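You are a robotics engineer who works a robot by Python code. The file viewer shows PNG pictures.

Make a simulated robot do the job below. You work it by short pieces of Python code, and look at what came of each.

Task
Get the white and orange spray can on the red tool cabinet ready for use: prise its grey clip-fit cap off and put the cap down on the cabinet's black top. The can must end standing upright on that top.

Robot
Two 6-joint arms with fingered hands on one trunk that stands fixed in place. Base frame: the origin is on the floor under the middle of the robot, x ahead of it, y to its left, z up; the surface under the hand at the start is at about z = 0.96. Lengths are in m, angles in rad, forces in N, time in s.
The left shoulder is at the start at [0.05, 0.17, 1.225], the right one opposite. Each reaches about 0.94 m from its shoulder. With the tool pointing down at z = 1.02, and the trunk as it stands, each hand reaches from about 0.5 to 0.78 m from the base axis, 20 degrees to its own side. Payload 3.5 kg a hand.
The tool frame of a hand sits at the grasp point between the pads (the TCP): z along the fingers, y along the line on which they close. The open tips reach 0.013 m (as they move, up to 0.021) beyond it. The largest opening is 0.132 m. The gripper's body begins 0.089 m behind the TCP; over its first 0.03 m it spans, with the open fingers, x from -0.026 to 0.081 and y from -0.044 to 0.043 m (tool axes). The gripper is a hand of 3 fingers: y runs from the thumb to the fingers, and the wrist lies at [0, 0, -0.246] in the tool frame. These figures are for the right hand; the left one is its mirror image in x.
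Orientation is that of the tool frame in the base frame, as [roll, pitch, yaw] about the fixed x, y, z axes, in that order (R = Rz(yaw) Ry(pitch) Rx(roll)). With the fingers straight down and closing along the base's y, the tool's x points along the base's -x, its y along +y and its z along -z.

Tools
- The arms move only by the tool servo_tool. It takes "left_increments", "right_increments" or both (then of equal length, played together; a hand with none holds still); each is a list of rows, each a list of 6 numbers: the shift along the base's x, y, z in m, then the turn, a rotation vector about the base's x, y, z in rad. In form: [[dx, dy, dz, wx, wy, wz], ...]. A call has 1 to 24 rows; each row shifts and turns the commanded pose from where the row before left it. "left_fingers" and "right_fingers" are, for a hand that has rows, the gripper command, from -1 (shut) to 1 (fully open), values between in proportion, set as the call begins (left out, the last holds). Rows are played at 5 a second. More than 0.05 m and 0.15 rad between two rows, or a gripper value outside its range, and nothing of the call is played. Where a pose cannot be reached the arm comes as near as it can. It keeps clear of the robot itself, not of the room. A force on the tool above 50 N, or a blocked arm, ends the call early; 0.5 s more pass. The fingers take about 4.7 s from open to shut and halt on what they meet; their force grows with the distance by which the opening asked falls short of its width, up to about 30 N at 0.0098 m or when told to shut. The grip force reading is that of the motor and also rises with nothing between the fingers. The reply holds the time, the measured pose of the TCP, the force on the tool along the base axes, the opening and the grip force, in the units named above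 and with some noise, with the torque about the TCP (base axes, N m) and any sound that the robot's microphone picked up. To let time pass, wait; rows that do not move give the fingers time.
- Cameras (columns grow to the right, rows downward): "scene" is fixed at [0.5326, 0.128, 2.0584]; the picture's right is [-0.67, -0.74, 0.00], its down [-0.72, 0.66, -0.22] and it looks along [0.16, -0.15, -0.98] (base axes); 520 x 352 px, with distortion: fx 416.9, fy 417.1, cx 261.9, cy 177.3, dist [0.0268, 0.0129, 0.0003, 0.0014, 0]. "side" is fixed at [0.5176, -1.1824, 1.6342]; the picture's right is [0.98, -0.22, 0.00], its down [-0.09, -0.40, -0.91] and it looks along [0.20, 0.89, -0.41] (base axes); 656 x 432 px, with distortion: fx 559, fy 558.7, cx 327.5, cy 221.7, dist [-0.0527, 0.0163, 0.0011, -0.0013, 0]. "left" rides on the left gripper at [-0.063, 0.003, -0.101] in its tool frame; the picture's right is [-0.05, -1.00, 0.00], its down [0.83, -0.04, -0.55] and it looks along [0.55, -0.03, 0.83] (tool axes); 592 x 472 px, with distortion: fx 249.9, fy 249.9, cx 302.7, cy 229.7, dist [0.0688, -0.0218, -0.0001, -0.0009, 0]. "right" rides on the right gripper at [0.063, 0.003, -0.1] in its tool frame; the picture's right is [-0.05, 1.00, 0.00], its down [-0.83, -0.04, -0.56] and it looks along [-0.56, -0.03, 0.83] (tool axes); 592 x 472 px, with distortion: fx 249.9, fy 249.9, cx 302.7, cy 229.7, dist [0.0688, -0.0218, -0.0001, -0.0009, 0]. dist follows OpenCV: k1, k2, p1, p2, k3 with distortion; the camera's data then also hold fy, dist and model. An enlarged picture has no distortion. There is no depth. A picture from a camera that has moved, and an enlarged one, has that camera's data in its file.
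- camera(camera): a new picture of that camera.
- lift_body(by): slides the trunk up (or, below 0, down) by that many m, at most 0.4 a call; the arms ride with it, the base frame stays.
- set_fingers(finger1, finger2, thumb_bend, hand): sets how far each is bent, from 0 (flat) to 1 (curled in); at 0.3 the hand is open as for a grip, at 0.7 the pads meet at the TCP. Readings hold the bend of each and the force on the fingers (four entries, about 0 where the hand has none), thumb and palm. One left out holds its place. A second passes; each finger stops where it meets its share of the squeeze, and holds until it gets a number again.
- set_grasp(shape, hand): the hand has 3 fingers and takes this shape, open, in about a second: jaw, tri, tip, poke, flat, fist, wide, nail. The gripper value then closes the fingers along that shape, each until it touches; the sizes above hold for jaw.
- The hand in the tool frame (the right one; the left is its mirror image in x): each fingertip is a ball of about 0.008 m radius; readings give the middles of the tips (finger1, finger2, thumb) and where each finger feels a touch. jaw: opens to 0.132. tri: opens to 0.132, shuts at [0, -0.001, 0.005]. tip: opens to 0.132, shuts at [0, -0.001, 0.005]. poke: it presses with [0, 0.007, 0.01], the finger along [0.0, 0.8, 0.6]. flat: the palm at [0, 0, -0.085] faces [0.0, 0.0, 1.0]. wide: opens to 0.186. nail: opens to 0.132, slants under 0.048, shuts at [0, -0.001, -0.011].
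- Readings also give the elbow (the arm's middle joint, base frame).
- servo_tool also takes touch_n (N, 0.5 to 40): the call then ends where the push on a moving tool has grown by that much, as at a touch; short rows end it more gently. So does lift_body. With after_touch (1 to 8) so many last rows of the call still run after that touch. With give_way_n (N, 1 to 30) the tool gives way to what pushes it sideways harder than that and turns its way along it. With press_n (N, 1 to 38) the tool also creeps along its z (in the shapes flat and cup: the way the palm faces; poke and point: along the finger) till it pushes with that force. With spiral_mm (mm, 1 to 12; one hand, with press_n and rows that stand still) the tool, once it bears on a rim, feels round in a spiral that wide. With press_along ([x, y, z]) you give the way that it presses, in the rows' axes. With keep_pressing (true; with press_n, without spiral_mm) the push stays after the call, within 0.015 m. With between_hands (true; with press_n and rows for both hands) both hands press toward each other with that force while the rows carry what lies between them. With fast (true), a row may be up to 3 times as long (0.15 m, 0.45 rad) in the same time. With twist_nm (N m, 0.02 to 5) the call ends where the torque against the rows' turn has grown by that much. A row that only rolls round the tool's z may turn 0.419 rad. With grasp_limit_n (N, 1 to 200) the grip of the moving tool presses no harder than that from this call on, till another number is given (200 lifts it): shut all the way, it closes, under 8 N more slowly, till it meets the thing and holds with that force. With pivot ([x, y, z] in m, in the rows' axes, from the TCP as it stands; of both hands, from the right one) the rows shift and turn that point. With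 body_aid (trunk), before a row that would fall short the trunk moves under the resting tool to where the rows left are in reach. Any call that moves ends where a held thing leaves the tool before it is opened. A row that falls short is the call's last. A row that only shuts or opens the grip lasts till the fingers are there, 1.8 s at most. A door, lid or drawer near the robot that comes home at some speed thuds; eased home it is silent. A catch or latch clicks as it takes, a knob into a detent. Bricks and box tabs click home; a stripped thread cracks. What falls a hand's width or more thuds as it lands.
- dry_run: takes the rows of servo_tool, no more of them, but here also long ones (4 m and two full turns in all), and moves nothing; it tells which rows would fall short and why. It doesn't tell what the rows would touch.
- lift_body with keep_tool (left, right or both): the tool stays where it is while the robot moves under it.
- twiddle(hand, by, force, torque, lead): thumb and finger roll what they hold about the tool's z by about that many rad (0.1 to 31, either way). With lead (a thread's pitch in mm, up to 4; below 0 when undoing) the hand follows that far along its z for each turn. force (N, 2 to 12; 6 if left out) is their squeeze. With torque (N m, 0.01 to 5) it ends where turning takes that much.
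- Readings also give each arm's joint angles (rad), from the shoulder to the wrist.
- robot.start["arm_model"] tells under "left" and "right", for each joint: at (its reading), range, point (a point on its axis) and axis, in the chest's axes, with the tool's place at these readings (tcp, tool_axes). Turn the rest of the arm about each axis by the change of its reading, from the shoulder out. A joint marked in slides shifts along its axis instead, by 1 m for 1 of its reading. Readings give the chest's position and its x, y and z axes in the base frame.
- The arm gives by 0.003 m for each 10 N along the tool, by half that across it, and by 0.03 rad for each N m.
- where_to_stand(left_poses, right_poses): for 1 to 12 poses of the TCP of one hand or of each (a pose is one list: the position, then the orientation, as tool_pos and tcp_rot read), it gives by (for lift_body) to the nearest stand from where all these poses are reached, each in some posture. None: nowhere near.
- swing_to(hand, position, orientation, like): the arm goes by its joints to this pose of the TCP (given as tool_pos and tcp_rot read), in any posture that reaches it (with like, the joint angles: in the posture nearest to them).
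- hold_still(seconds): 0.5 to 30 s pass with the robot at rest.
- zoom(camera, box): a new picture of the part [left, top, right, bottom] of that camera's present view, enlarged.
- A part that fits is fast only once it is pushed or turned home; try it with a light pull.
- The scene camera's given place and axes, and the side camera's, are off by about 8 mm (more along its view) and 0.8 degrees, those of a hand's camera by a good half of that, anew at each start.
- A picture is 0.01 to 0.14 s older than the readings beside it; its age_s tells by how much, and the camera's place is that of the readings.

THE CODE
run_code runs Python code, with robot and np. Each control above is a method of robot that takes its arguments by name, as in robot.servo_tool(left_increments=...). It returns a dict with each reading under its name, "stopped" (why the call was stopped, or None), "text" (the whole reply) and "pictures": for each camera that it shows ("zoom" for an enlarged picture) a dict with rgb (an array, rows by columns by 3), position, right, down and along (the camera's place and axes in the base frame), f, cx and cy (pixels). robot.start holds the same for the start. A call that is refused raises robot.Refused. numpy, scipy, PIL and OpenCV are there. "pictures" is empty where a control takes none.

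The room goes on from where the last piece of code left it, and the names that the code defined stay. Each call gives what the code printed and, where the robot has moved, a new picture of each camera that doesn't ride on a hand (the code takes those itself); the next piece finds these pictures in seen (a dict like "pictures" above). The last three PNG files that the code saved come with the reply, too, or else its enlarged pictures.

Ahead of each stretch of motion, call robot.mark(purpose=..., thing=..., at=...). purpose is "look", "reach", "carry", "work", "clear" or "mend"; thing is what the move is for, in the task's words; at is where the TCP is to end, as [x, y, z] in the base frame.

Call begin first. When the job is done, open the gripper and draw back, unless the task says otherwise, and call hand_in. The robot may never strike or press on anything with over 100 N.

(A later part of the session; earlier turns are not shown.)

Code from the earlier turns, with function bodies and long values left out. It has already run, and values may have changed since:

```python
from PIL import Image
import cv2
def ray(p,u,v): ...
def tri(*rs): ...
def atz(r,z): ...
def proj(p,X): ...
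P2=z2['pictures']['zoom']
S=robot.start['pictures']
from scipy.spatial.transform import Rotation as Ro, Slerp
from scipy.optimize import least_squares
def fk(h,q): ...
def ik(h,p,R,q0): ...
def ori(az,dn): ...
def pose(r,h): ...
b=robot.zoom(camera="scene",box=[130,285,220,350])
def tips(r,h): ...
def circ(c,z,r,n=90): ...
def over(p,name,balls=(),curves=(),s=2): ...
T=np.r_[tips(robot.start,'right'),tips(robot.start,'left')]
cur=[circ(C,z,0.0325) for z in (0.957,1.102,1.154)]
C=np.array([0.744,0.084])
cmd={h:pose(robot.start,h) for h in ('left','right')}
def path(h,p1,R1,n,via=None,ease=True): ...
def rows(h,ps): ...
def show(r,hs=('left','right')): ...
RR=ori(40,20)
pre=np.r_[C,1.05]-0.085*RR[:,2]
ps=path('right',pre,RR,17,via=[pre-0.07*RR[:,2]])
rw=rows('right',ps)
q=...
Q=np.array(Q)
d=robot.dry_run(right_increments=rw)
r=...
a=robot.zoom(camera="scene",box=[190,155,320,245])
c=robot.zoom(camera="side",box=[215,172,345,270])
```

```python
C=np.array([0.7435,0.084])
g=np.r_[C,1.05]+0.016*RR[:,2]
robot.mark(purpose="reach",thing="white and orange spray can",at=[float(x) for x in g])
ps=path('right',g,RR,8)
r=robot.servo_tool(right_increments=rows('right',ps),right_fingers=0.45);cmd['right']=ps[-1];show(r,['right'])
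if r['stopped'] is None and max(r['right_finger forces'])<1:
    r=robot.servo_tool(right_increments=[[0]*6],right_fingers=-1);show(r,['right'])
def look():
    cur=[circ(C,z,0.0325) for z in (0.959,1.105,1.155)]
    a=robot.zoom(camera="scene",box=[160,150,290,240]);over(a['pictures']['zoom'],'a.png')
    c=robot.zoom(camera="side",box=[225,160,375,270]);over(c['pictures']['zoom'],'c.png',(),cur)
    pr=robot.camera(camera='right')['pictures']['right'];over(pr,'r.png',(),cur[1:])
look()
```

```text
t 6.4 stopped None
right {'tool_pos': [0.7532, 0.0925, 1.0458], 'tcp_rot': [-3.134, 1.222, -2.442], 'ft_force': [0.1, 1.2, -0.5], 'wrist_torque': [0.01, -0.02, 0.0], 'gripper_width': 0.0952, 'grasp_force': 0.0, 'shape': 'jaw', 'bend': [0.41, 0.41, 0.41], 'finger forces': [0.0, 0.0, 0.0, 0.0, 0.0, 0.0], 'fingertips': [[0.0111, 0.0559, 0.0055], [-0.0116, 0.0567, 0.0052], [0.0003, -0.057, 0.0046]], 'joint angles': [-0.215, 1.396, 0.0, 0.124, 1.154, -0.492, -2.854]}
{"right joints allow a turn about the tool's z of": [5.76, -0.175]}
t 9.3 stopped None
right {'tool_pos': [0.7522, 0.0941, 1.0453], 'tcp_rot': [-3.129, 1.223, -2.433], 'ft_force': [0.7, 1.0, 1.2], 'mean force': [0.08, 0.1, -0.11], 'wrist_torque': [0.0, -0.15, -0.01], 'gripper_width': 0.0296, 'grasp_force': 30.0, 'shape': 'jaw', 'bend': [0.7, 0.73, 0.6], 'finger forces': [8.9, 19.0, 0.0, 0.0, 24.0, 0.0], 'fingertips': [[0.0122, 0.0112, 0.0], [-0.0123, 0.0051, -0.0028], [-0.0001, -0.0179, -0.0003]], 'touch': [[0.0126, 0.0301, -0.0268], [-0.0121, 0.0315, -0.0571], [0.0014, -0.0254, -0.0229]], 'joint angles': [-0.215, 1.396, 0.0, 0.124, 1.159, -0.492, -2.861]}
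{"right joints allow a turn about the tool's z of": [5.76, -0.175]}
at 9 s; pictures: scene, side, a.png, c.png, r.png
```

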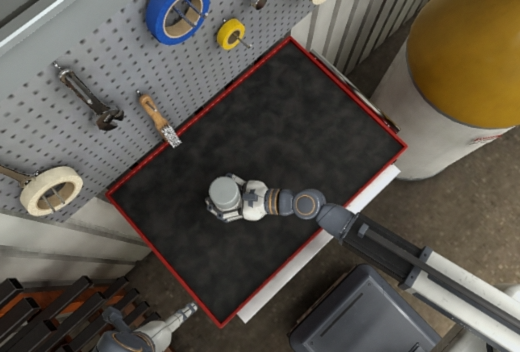

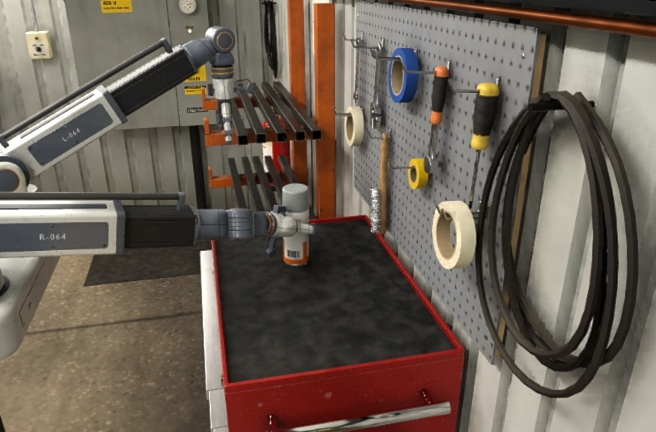

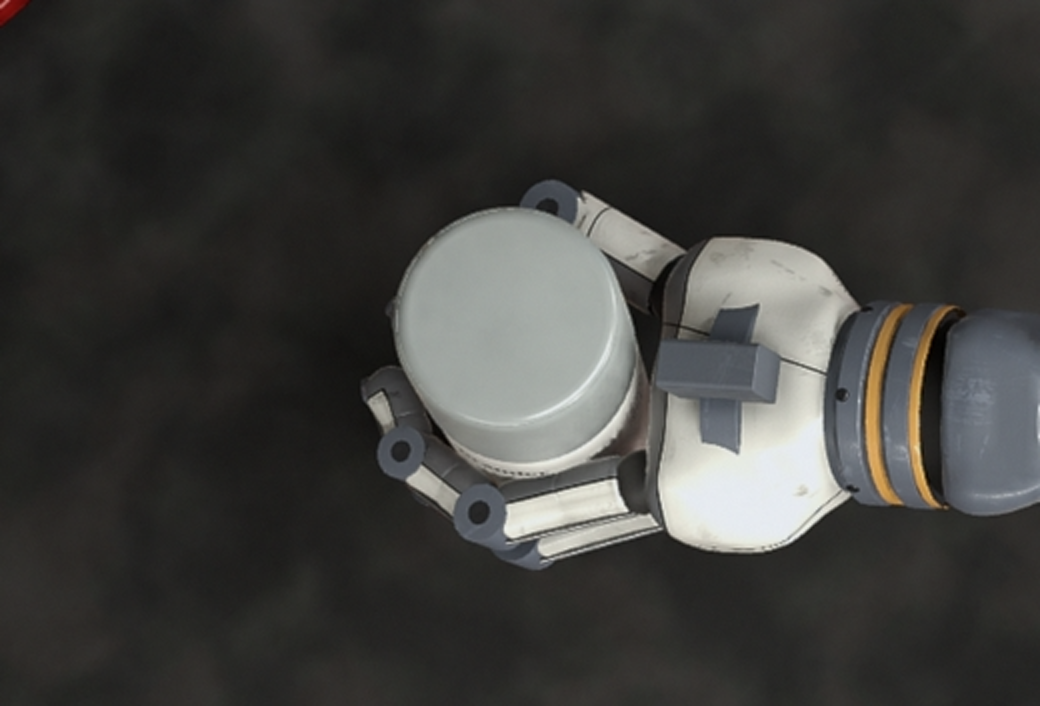

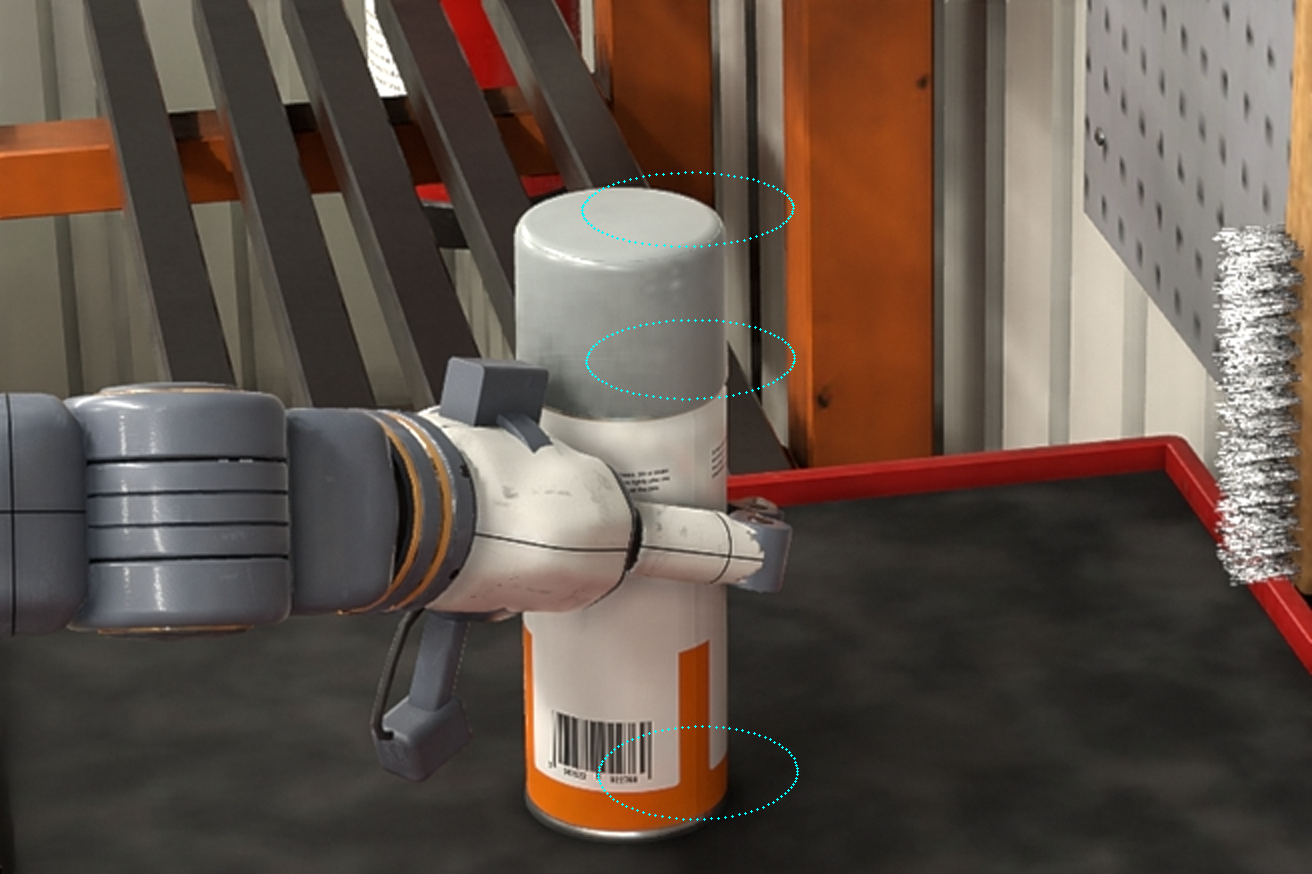

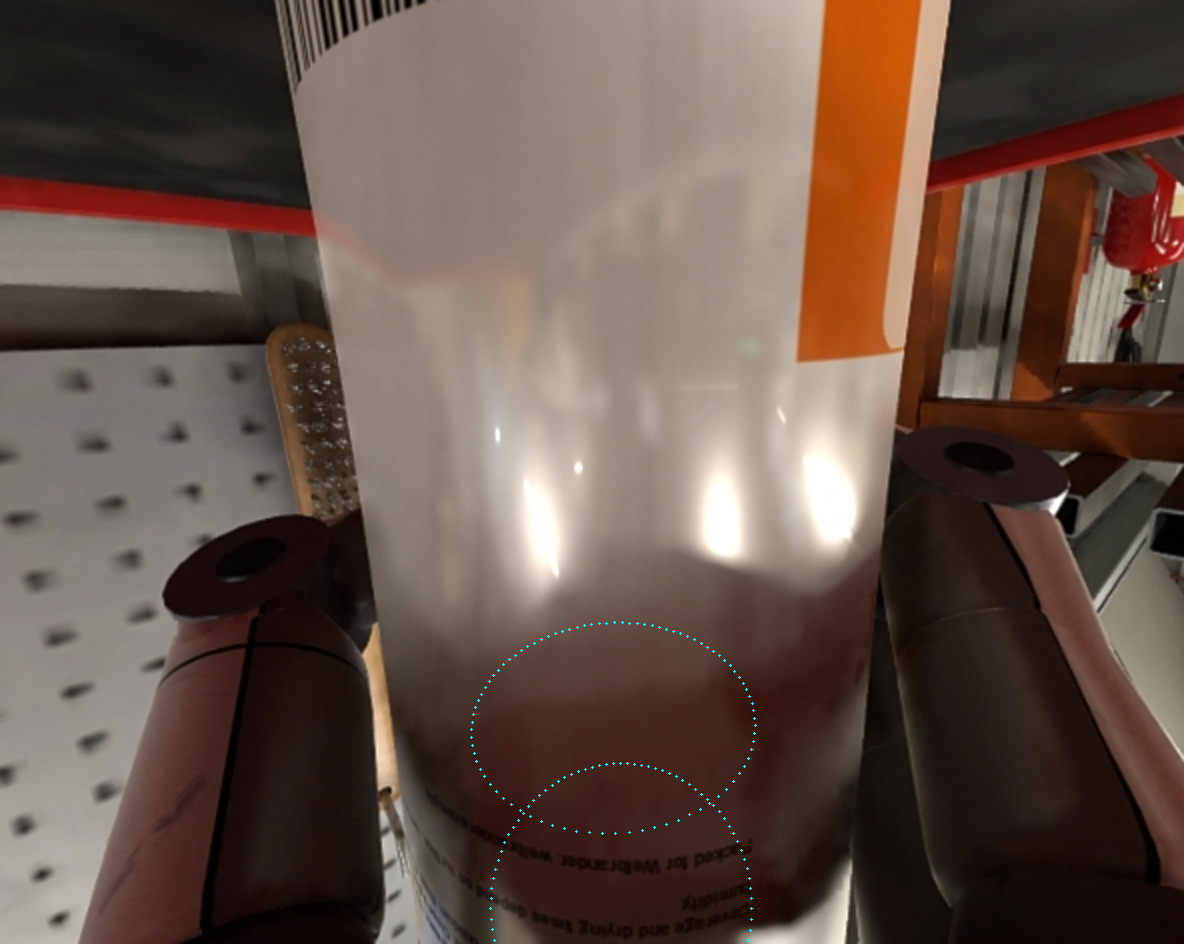

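```python
z2b=robot.zoom(camera="scene",box=[180,160,250,230])['pictures']['zoom']
z1b=robot.zoom(camera="side",box=[255,165,355,275])['pictures']['zoom']
pa=robot.zoom(camera="scene",box=[160,150,290,240])['pictures']['zoom']
dC=atz(ray(pa,506/2,316/2),1.154)-atz(ray(P2,241,139),1.154);print(dC)
C0=np.array([0.7435,0.084]);C=C0+dC[:2];print(C)
off=atz(ray(P2,241,139),1.154)[:2]-C0
over(z2b,'a.png',(),[circ(C+off,z,0.032) for z in (1.105,1.152)])
over(z1b,'c.png',(),[circ(C,z,0.0325) for z in (0.959,1.105,1.155)])
p,R=pose(r,'right');print(p+np.array(r['right_touch'])@R.T, np.linalg.norm((p+np.array(r['right_touch'])@R.T)[:,:2]-C,axis=1))
RL=ori(40,79)
gl=np.r_[C,1.125]-0.005*RL[:,2]
preL=gl-0.06*RL[:,2]
ps=path('left',preL,RL,15,via=[preL-0.06*RL[:,2]+[-0.01,0.02,0]])
q=np.array(robot.start['left_joint angles']);Q=[]
for p,R in ps:
    q=ik('left',p,R,q);Q.append(q);th=p+R@np.array([0,-0.075,0.012]);print(p,th,np.linalg.norm(th[:2]-C))
Q=np.array(Q);print(Q.min(0),Q.max(0))
print(robot.dry_run(left_increments=rows('left',ps))['text'])
```

```text
[-0.0223 -0.0157  0.    ]
[0.7212 0.0683]
[[0.7103 0.0983 1.0425]
 [0.6939 0.0866 1.076 ]
 [0.7516 0.0605 1.0519]] [0.0319 0.0328 0.0314]
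[0.5854 0.3232 1.2365] [0.5867 0.2483 1.2244] 0.22465161823235605
[0.5949 0.3013 1.2372] [0.5986 0.2264 1.2249] 0.2000994728379958
[0.607  0.2734 1.2378] [0.6139 0.1988 1.2252] 0.16900928798006215
[0.6207 0.2421 1.2378] [0.6314 0.168  1.225 ] 0.13417894818492365
[0.6352 0.2096 1.237 ] [0.6502 0.1363 1.224 ] 0.09834910241139562
[0.6495 0.178  1.2351] [0.6691 0.1058 1.222 ] 0.06422584655646607
[0.663 0.149 1.232] [0.6873 0.0782 1.2188] 0.03533467257334541
[0.6751 0.1236 1.2277] [0.7041 0.0547 1.2145] 0.021872538283552113
[0.6855 0.1028 1.2223] [0.7189 0.0359 1.2092] 0.03247682014316956
[0.6939 0.0867 1.2161] [0.7316 0.022  1.2032] 0.047423290973531276
[0.7005 0.0752 1.2094] [0.7418 0.0127 1.1967] 0.05926367578954857
[0.7053 0.0677 1.2027] [0.7498 0.0074 1.1903] 0.06731194911075836
[0.7086 0.0633 1.1967] [0.7556 0.0049 1.1845] 0.07213635544240662
[0.7106 0.0611 1.1918] [0.7595 0.0042 1.1799] 0.07463302038861895
[0.7117 0.0603 1.1888] [0.7616 0.0043 1.177 ] 0.07567873067289743
[-0.2199  1.882  -0.      0.1927 -0.155  -2.0029  1.3093] [ 0.2792  2.0059  0.      0.2531 -0.0004 -1.7624  2.4503]
every row is in reach
left fingertips at the last pose, as now bent (base frame): [[0.673, 0.125, 1.187], [0.655, 0.11, 1.183], [0.76, 0.004, 1.186]]
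at 9 s; pictures: scene, side, a.png, c.png
```

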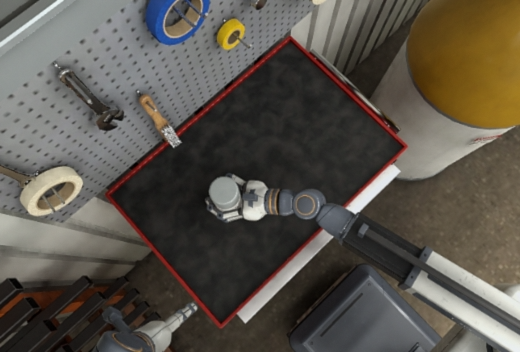

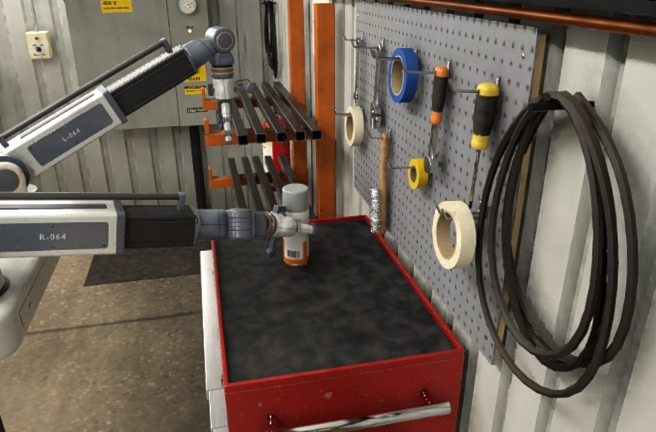

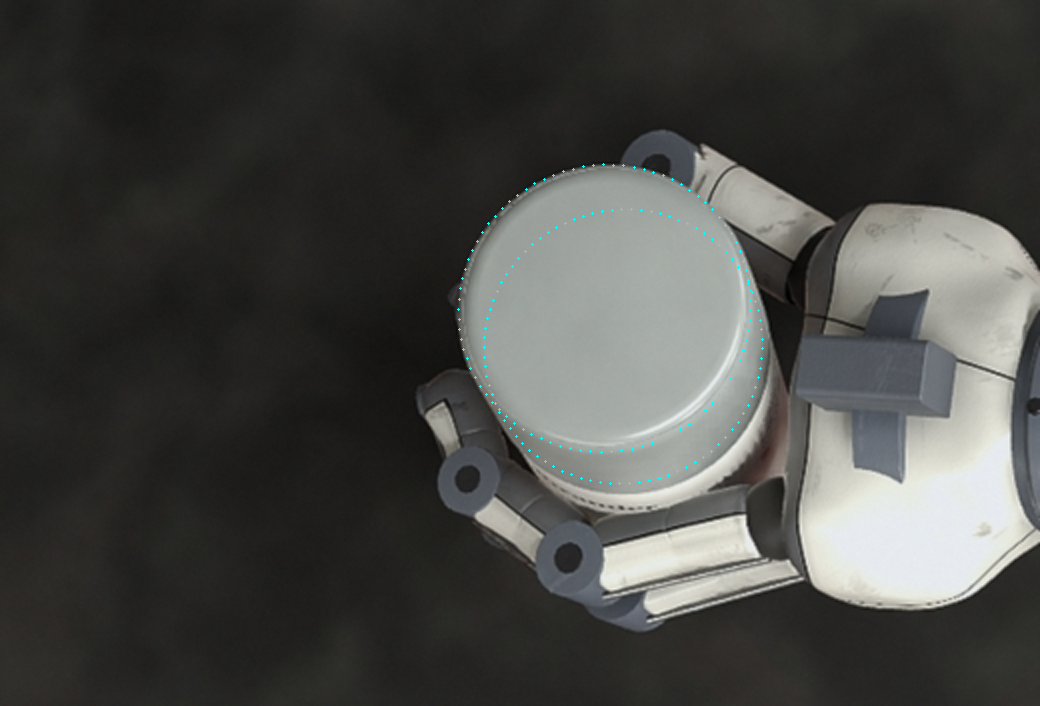

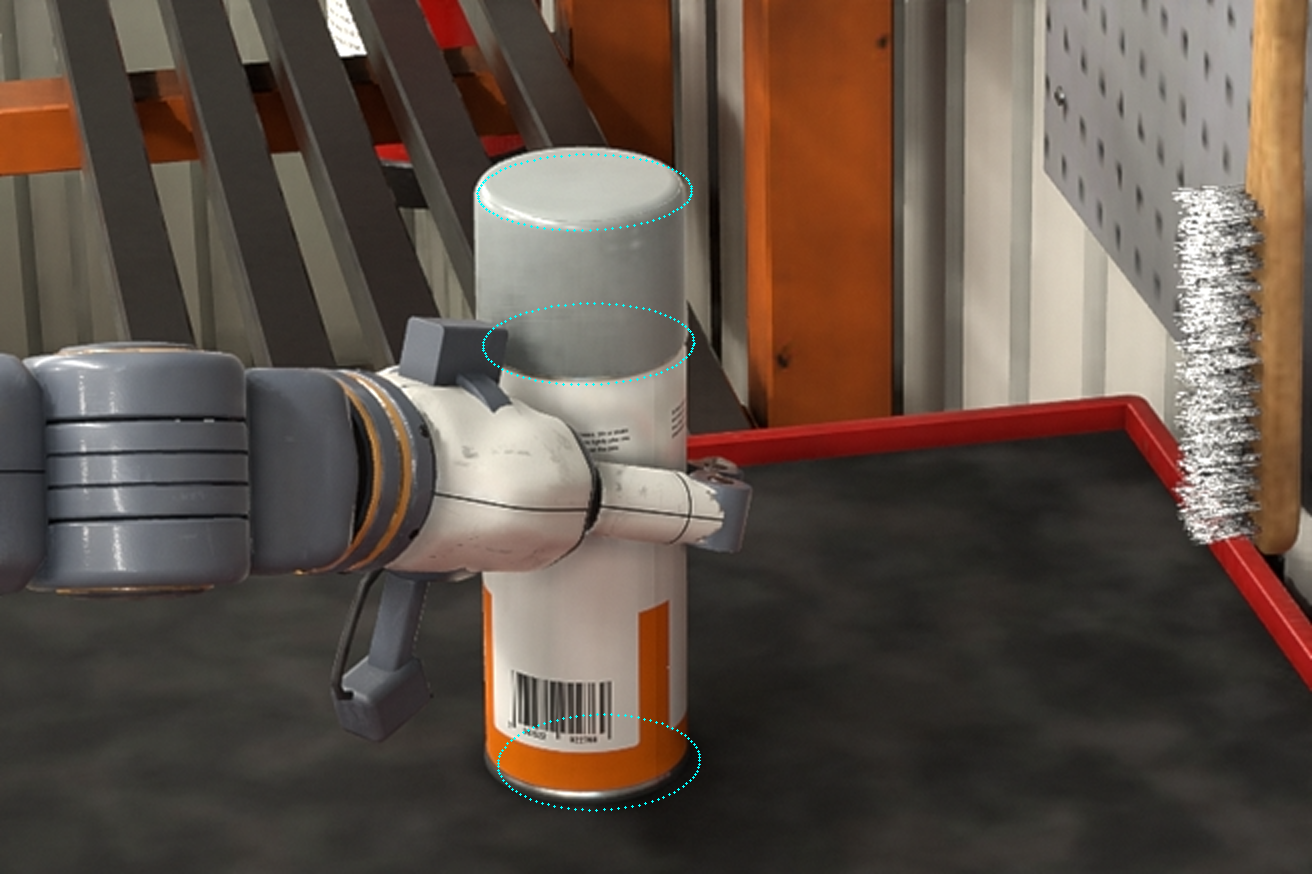

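```python
robot.mark(purpose="reach",thing="grey clip-fit cap",at=[float(x) for x in preL])
r=robot.servo_tool(left_increments=rows('left',ps),left_fingers=0.5);cmd['left']=ps[-1];show(r)
pl=robot.camera(camera='left')['pictures']['left']
over(pl,'l.png',tips(r,'left'),[circ(C,z,0.032) for z in (1.106,1.154)])
c=robot.zoom(camera="side",box=[215,120,385,270]);over(c['pictures']['zoom'],'c.png',tips(r,'left'))
```

```text
t 13.6 stopped None
left {'tool_pos': [0.7107, 0.0605, 1.1901], 'tcp_rot': [3.138, 0.191, -2.448], 'ft_force': [-0.1, -0.5, -0.2], 'wrist_torque': [-0.01, 0.02, -0.01], 'gripper_width': 0.0974, 'grasp_force': 0.1, 'shape': 'jaw', 'bend': [0.4, 0.4, 0.41], 'finger forces': [0.1, 0.0, 0.0, 0.1, 0.0, 0.0], 'fingertips': [[-0.0123, 0.0568, 0.0045], [0.0124, 0.0568, 0.0055], [0.0002, -0.0596, 0.0052]], 'joint angles': [-0.222, 1.887, 0.0, 0.253, -0.155, -1.768, 2.445]}
right {'tool_pos': [0.7522, 0.0942, 1.0456], 'tcp_rot': [-3.122, 1.226, -2.428], 'ft_force': [1.4, 1.9, 1.8], 'wrist_torque': [-0.08, -0.19, 0.04], 'gripper_width': 0.0234, 'grasp_force': 30.1, 'shape': 'jaw', 'bend': [0.72, 0.72, 0.61], 'finger forces': [11.4, 21.2, 0.0, 0.0, 30.6, 0.1], 'fingertips': [[0.0121, 0.0067, -0.0014], [-0.0125, 0.0062, 0.0019], [0.0003, -0.018, -0.0004]], 'touch': [[0.0129, 0.0269, -0.0261], [-0.0122, 0.0306, -0.059], [0.0007, -0.0289, -0.0257]], 'joint angles': [-0.216, 1.396, 0.0, 0.124, 1.161, -0.49, -2.864]}
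{"left joints allow a turn about the tool's z of": [5.411, -0.524]}
at 14 s; pictures: scene, side, l.png, c.png
```

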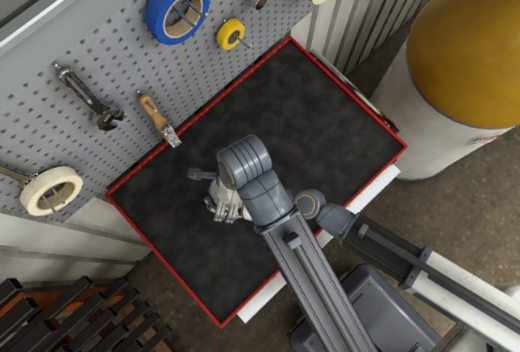

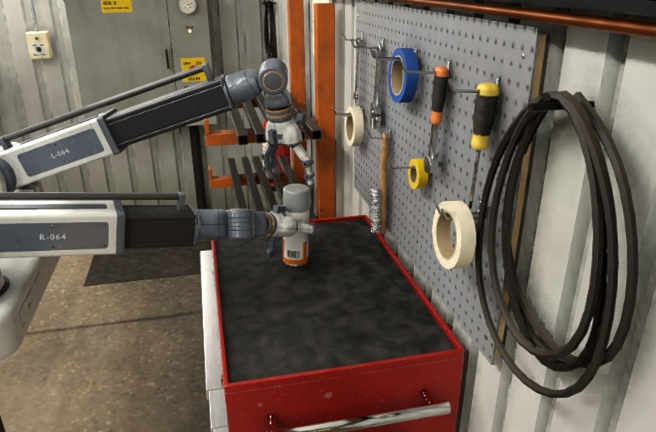

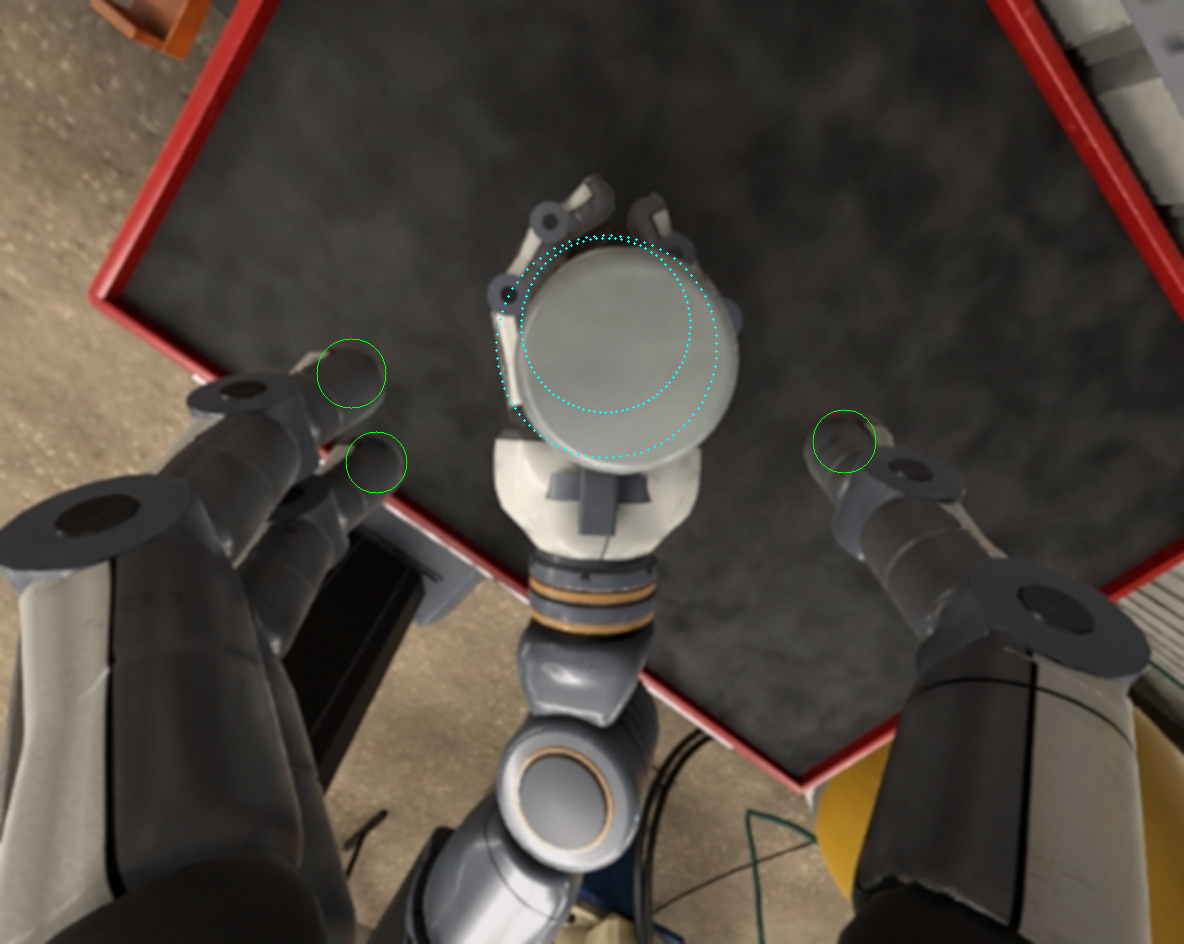

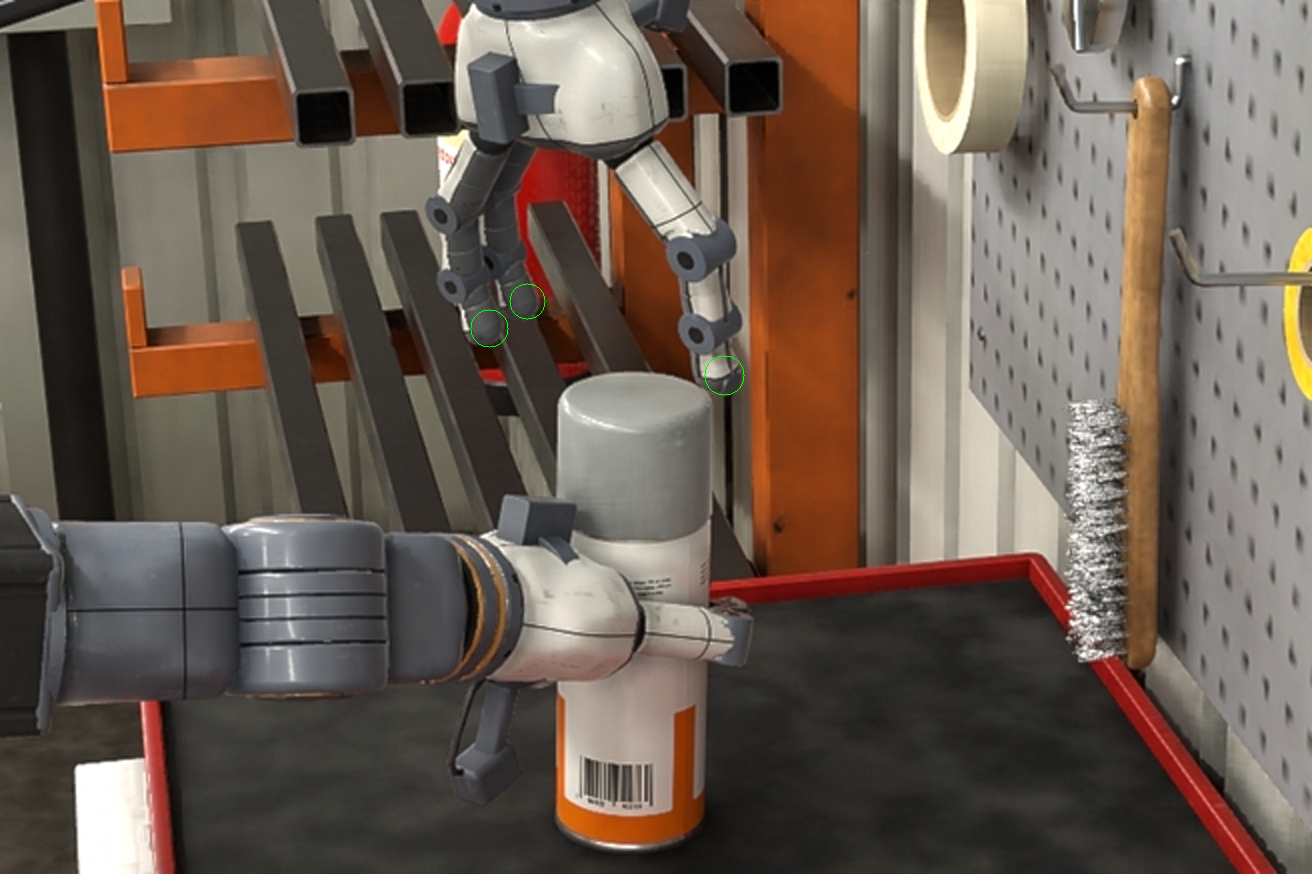

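```python
z1c=robot.zoom(camera="side",box=[255,165,355,275])['pictures']['zoom']
over(z1c,'c.png',(),[circ(C,z,0.0325) for z in (0.959,1.105,1.155)])
rr=robot.camera(camera='right');pr=rr['pictures']['right'];over(pr,'r.png',(),[circ(C,z,0.032) for z in (0.99,1.01,1.03,1.05,1.07,1.09)])
zl=robot.zoom(camera="left",box=[230,80,390,260])['pictures']['zoom']
over(zl,'l.png',tips(r,'right'),[circ(C,z,0.032) for z in (1.154,)])
print(rr['text'])
print(atz(ray(pl,627/2,359/2),1.153))
```

```text
taken
[0.7246 0.063  1.153 ]
at 14 s; pictures: c.png, r.png, l.png
```

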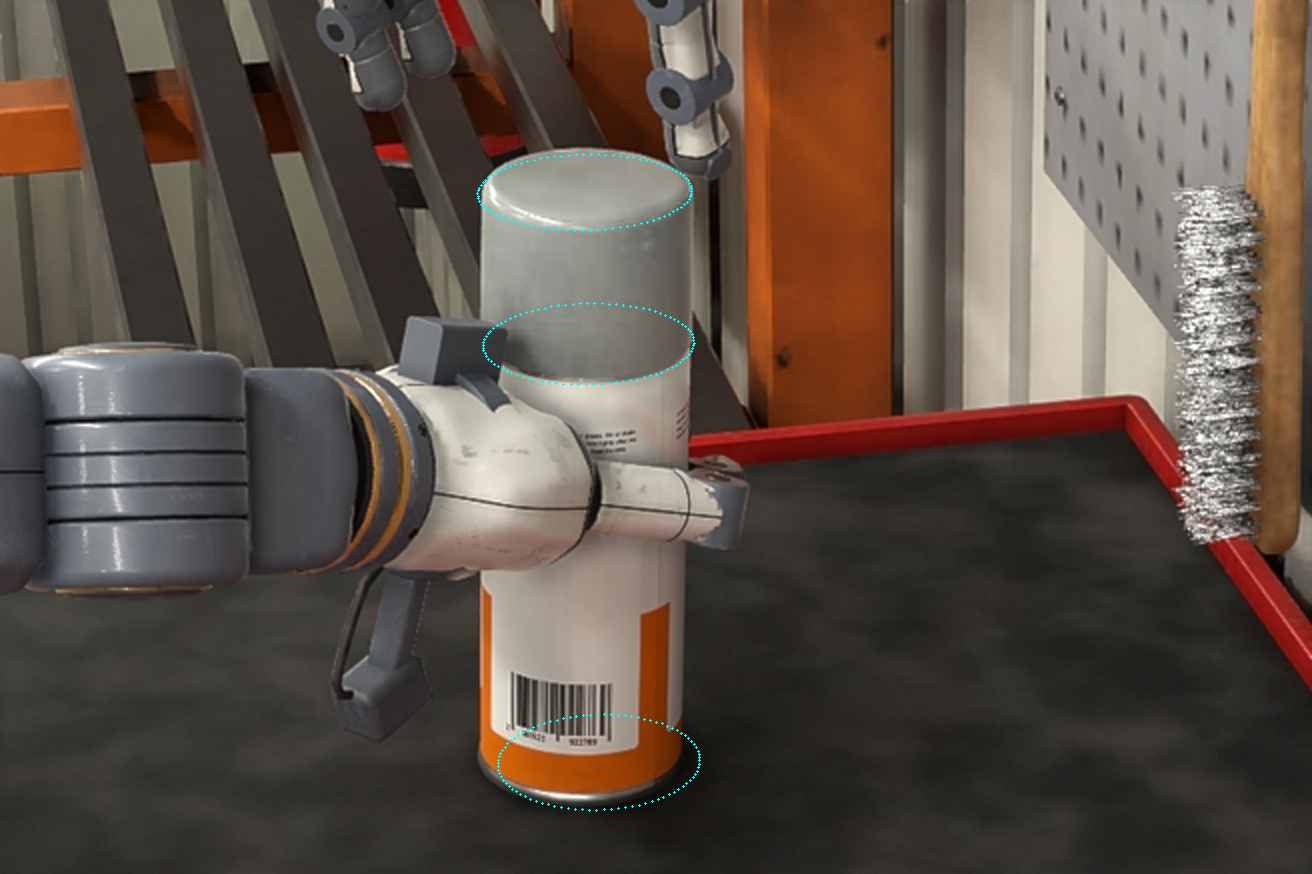

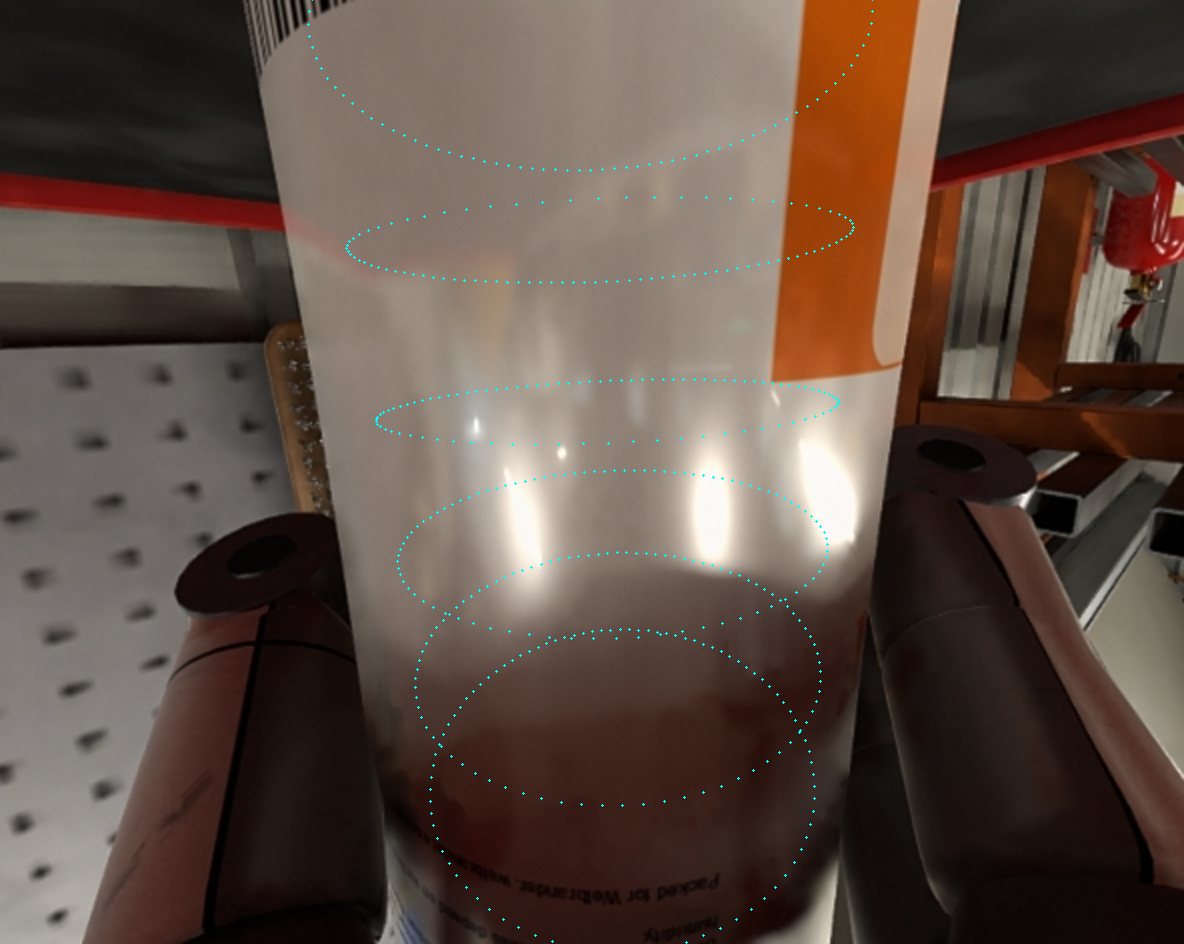

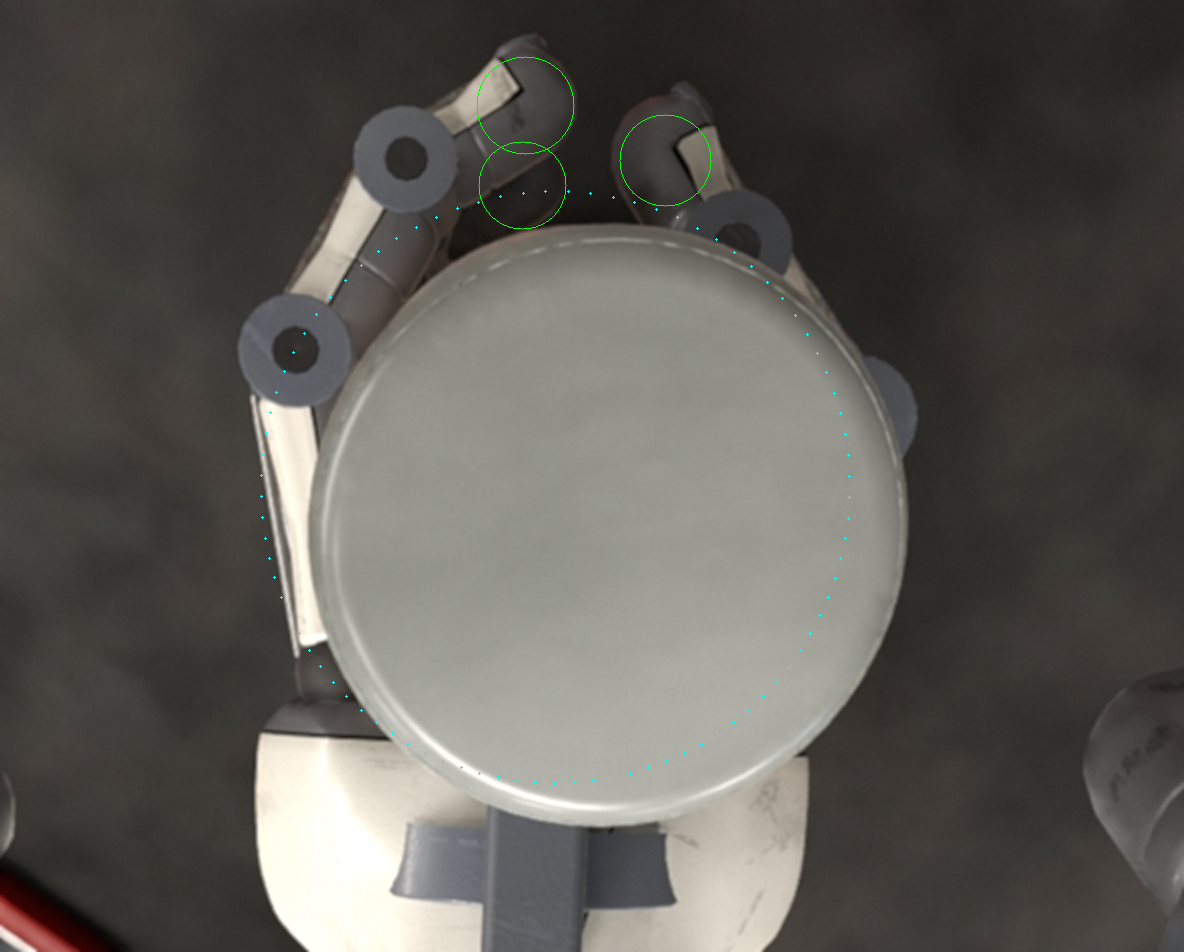

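```python
pts=np.array([(310,525),(608,224),(907,520),(600,826),(395,316),(820,312),(822,735),(393,735)])/2
W=np.array([atz(ray(zl,*u),1.152)[:2] for u in pts])
f=least_squares(lambda x:np.linalg.norm(W-x[:2],axis=1)-x[2],[.72,.06,.03]);print(f.x,f.fun)
Ctop=f.x[:2]
Cc=Ctop+np.array([-0.0008,0.0002])
gl=np.r_[Cc,1.120]-0.005*RL[:,2]+np.array([0.001,0,0])
robot.mark(purpose="reach",thing="grey clip-fit cap",at=[float(x) for x in gl])
ps=path('left',gl,RL,7,via=[gl-0.035*RL[:,2]])
r=robot.servo_tool(left_increments=rows('left',ps),left_fingers=0.3);cmd['left']=ps[-1];show(r,['left'])
if r['stopped'] is None and max(r['left_finger forces'])<1:
    r=robot.servo_tool(left_increments=[[0]*6],left_fingers=-1);show(r)
def look():
    c=robot.zoom(camera="side",box=[235,150,365,275]);over(c['pictures']['zoom'],'c.png')
    global pl
    pl=robot.camera(camera='left')['pictures']['left'];over(pl,'l.png')
look()
```

```text
[0.7217 0.0605 0.0335] [-0.0002  0.0003 -0.0003  0.0002  0.0002 -0.0002  0.0002 -0.0002]
t 15.4 stopped None
left {'tool_pos': [0.7194, 0.0601, 1.1253], 'tcp_rot': [3.138, 0.191, -2.448], 'ft_force': [0.0, 0.9, -0.6], 'wrist_torque': [0.0, 0.0, 0.01], 'gripper_width': 0.0844, 'grasp_force': 0.0, 'shape': 'jaw', 'bend': [0.44, 0.44, 0.45], 'finger forces': [0.0, 0.0, 0.0, 0.0, 0.0, 0.0], 'fingertips': [[-0.0119, 0.0503, 0.0049], [0.0124, 0.0499, 0.0045], [0.0, -0.0514, 0.0032]], 'joint angles': [-0.216, 1.789, 0.0, 0.244, -0.154, -1.672, 2.457]}
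{"left joints allow a turn about the tool's z of": [5.411, -0.524]}
t 17.2 stopped None
left {'tool_pos': [0.7195, 0.0599, 1.1253], 'tcp_rot': [3.138, 0.191, -2.447], 'ft_force': [0.0, 0.0, 0.8], 'mean force': [0.21, 0.11, 0.11], 'wrist_torque': [-0.01, 0.05, 0.09], 'gripper_width': 0.0571, 'grasp_force': 30.2, 'shape': 'jaw', 'bend': [0.53, 0.53, 0.52], 'finger forces': [14.6, 13.9, 0.1, 0.0, 28.6, 0.0], 'fingertips': [[-0.0118, 0.0358, 0.005], [0.0116, 0.0355, 0.005], [0.0003, -0.0381, 0.004]], 'touch': [[-0.0106, 0.0309, 0.0041], [0.0091, 0.0323, 0.0058], [0.0013, -0.0331, 0.0032]], 'joint angles': [-0.216, 1.789, 0.0, 0.244, -0.154, -1.672, 2.459]}
right {'tool_pos': [0.7522, 0.0943, 1.0456], 'tcp_rot': [-3.123, 1.227, -2.432], 'ft_force': [1.0, 2.0, 2.4], 'mean force': [0.94, 1.1, 2.73], 'wrist_torque': [-0.05, -0.22, -0.05], 'gripper_width': 0.0234, 'grasp_force': 29.9, 'shape': 'jaw', 'bend': [0.72, 0.72, 0.61], 'finger forces': [12.3, 21.8, 0.1, 0.0, 30.8, 0.1], 'fingertips': [[0.0121, 0.0067, -0.0014], [-0.0126, 0.0051, 0.0016], [0.0, -0.0186, 0.0002]], 'touch': [[0.0135, 0.027, -0.026], [-0.0122, 0.0291, -0.0592], [0.0019, -0.0284, -0.0264]], 'joint angles': [-0.216, 1.396, 0.0, 0.124, 1.161, -0.489, -2.862]}
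{"left joints allow a turn about the tool's z of": [5.411, -0.524]}
at 17 s; pictures: scene, side, c.png, l.png
```

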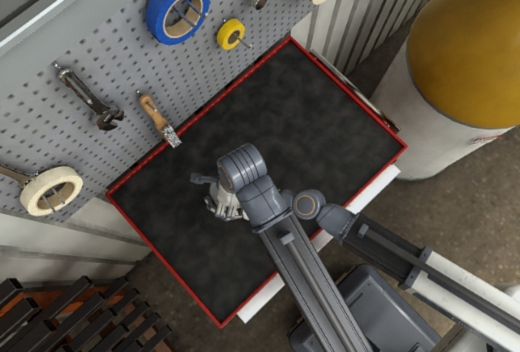

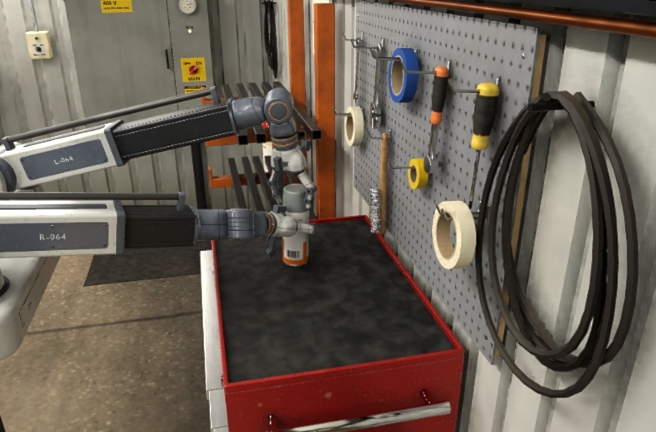

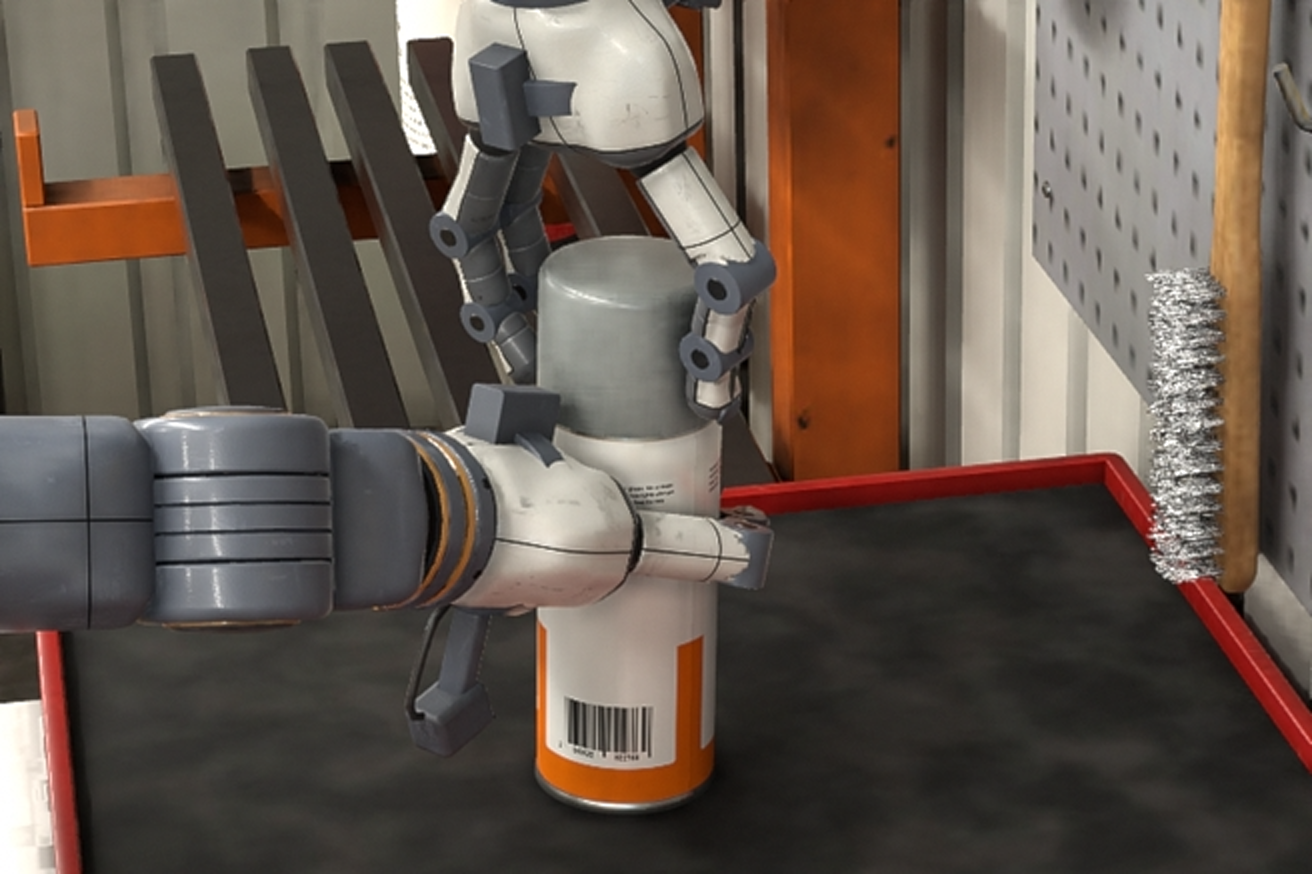

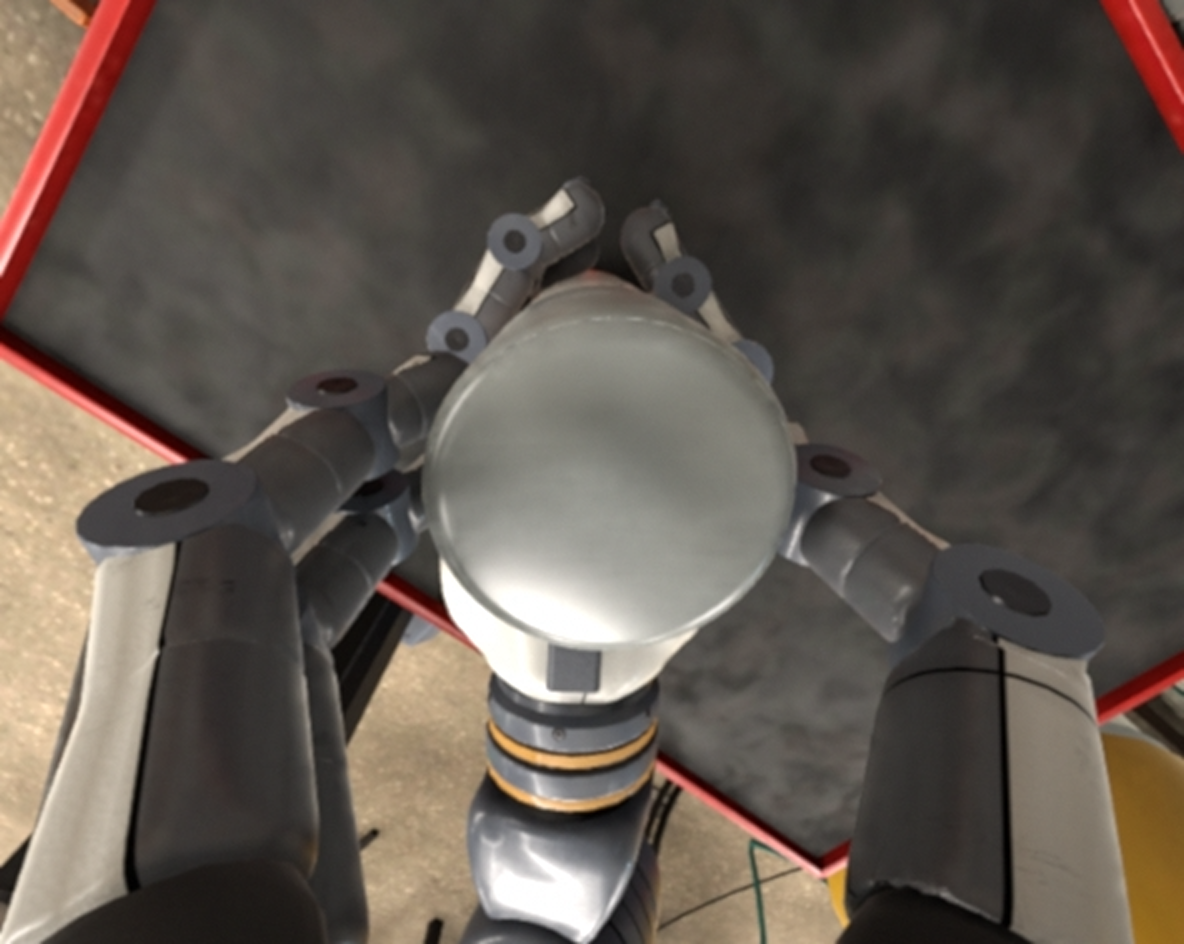

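```python
yt=RL[:,1];ax=np.cross([0,0,1],yt)
piv=np.r_[Cc,1.106]+0.032*yt
def prise(th,up):
    Q=Ro.from_rotvec(ax*th).as_matrix()
    return piv+Q@(gl-piv)+[0,0,up],Q@RL
ps=[prise(0.12*s,0.005*s) for s in np.arange(1,8)/7]
robot.mark(purpose="work",thing="grey clip-fit cap",at=[float(x) for x in ps[-1][0]])
r=robot.servo_tool(left_increments=rows('left',ps));cmd['left']=ps[-1];print(r['text'])
look()
```

```text
time_s: 18.9
left_tool_pos: [0.7189, 0.0625, 1.1359]
left_tcp_rot: [-3.017, 0.192, -2.42]
left_ft_force: [-0.8, -0.4, -0.2]
left_wrist_torque: [-0.04, -0.02, 0.02]
left_gripper_width: 0.057
left_grasp_force: 29.6
left_shape: jaw
left_bend: [0.53, 0.53, 0.52]
left_finger forces: [16.0, 14.7, 0.0, 0.0, 30.0, 0.1]
left_fingertips: [[-0.0118, 0.0358, 0.005], [0.0116, 0.0355, 0.005], [0.0003, -0.0381, 0.004]]
left_touch: [[-0.0107, 0.0326, 0.0053], [0.0096, 0.0318, 0.0056], [0.0009, -0.0336, 0.0024]]
left_joint angles: [-0.188, 1.81, 0.0, 0.222, -0.075, -1.593, 2.459]
left_elbow: [0.5675, 0.0711, 1.3481]
right_tool_pos: [0.7521, 0.0938, 1.0456]
right_tcp_rot: [-3.121, 1.226, -2.427]
right_ft_force: [-0.1, 0.6, 2.1]
right_wrist_torque: [-0.09, -0.17, 0.05]
right_gripper_width: 0.0235
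right_grasp_force: 30.5
right_shape: jaw
right_bend: [0.73, 0.72, 0.61]
right_finger forces: [11.0, 20.5, 0.0, 0.1, 30.3, 0.0]
right_fingertips: [[0.0123, 0.0062, -0.0011], [-0.012, 0.0054, 0.001], [0.0, -0.0186, 0.0002]]
right_touch: [[0.0125, 0.0256, -0.0264], [-0.0122, 0.0296, -0.0589], [0.0003, -0.0283, -0.0261]]
right_joint angles: [-0.216, 1.398, 0.0, 0.124, 1.157, -0.49, -2.862]
right_elbow: [0.4775, -0.0759, 1.1474]
left joints allow a turn about the tool's z of: [5.411, -0.524]
trunk travel left (down, up): [-0.71, 0.0]
chest position: [0.0017, 0.0001, 1.2237]
chest axes: [[1.0, 0.0, -0.001], [0.0, 1.0, -0.0001], [0.001, 0.0001, 1.0]]
heard: pop
at 19 s; pictures: scene, side, c.png, l.png
```

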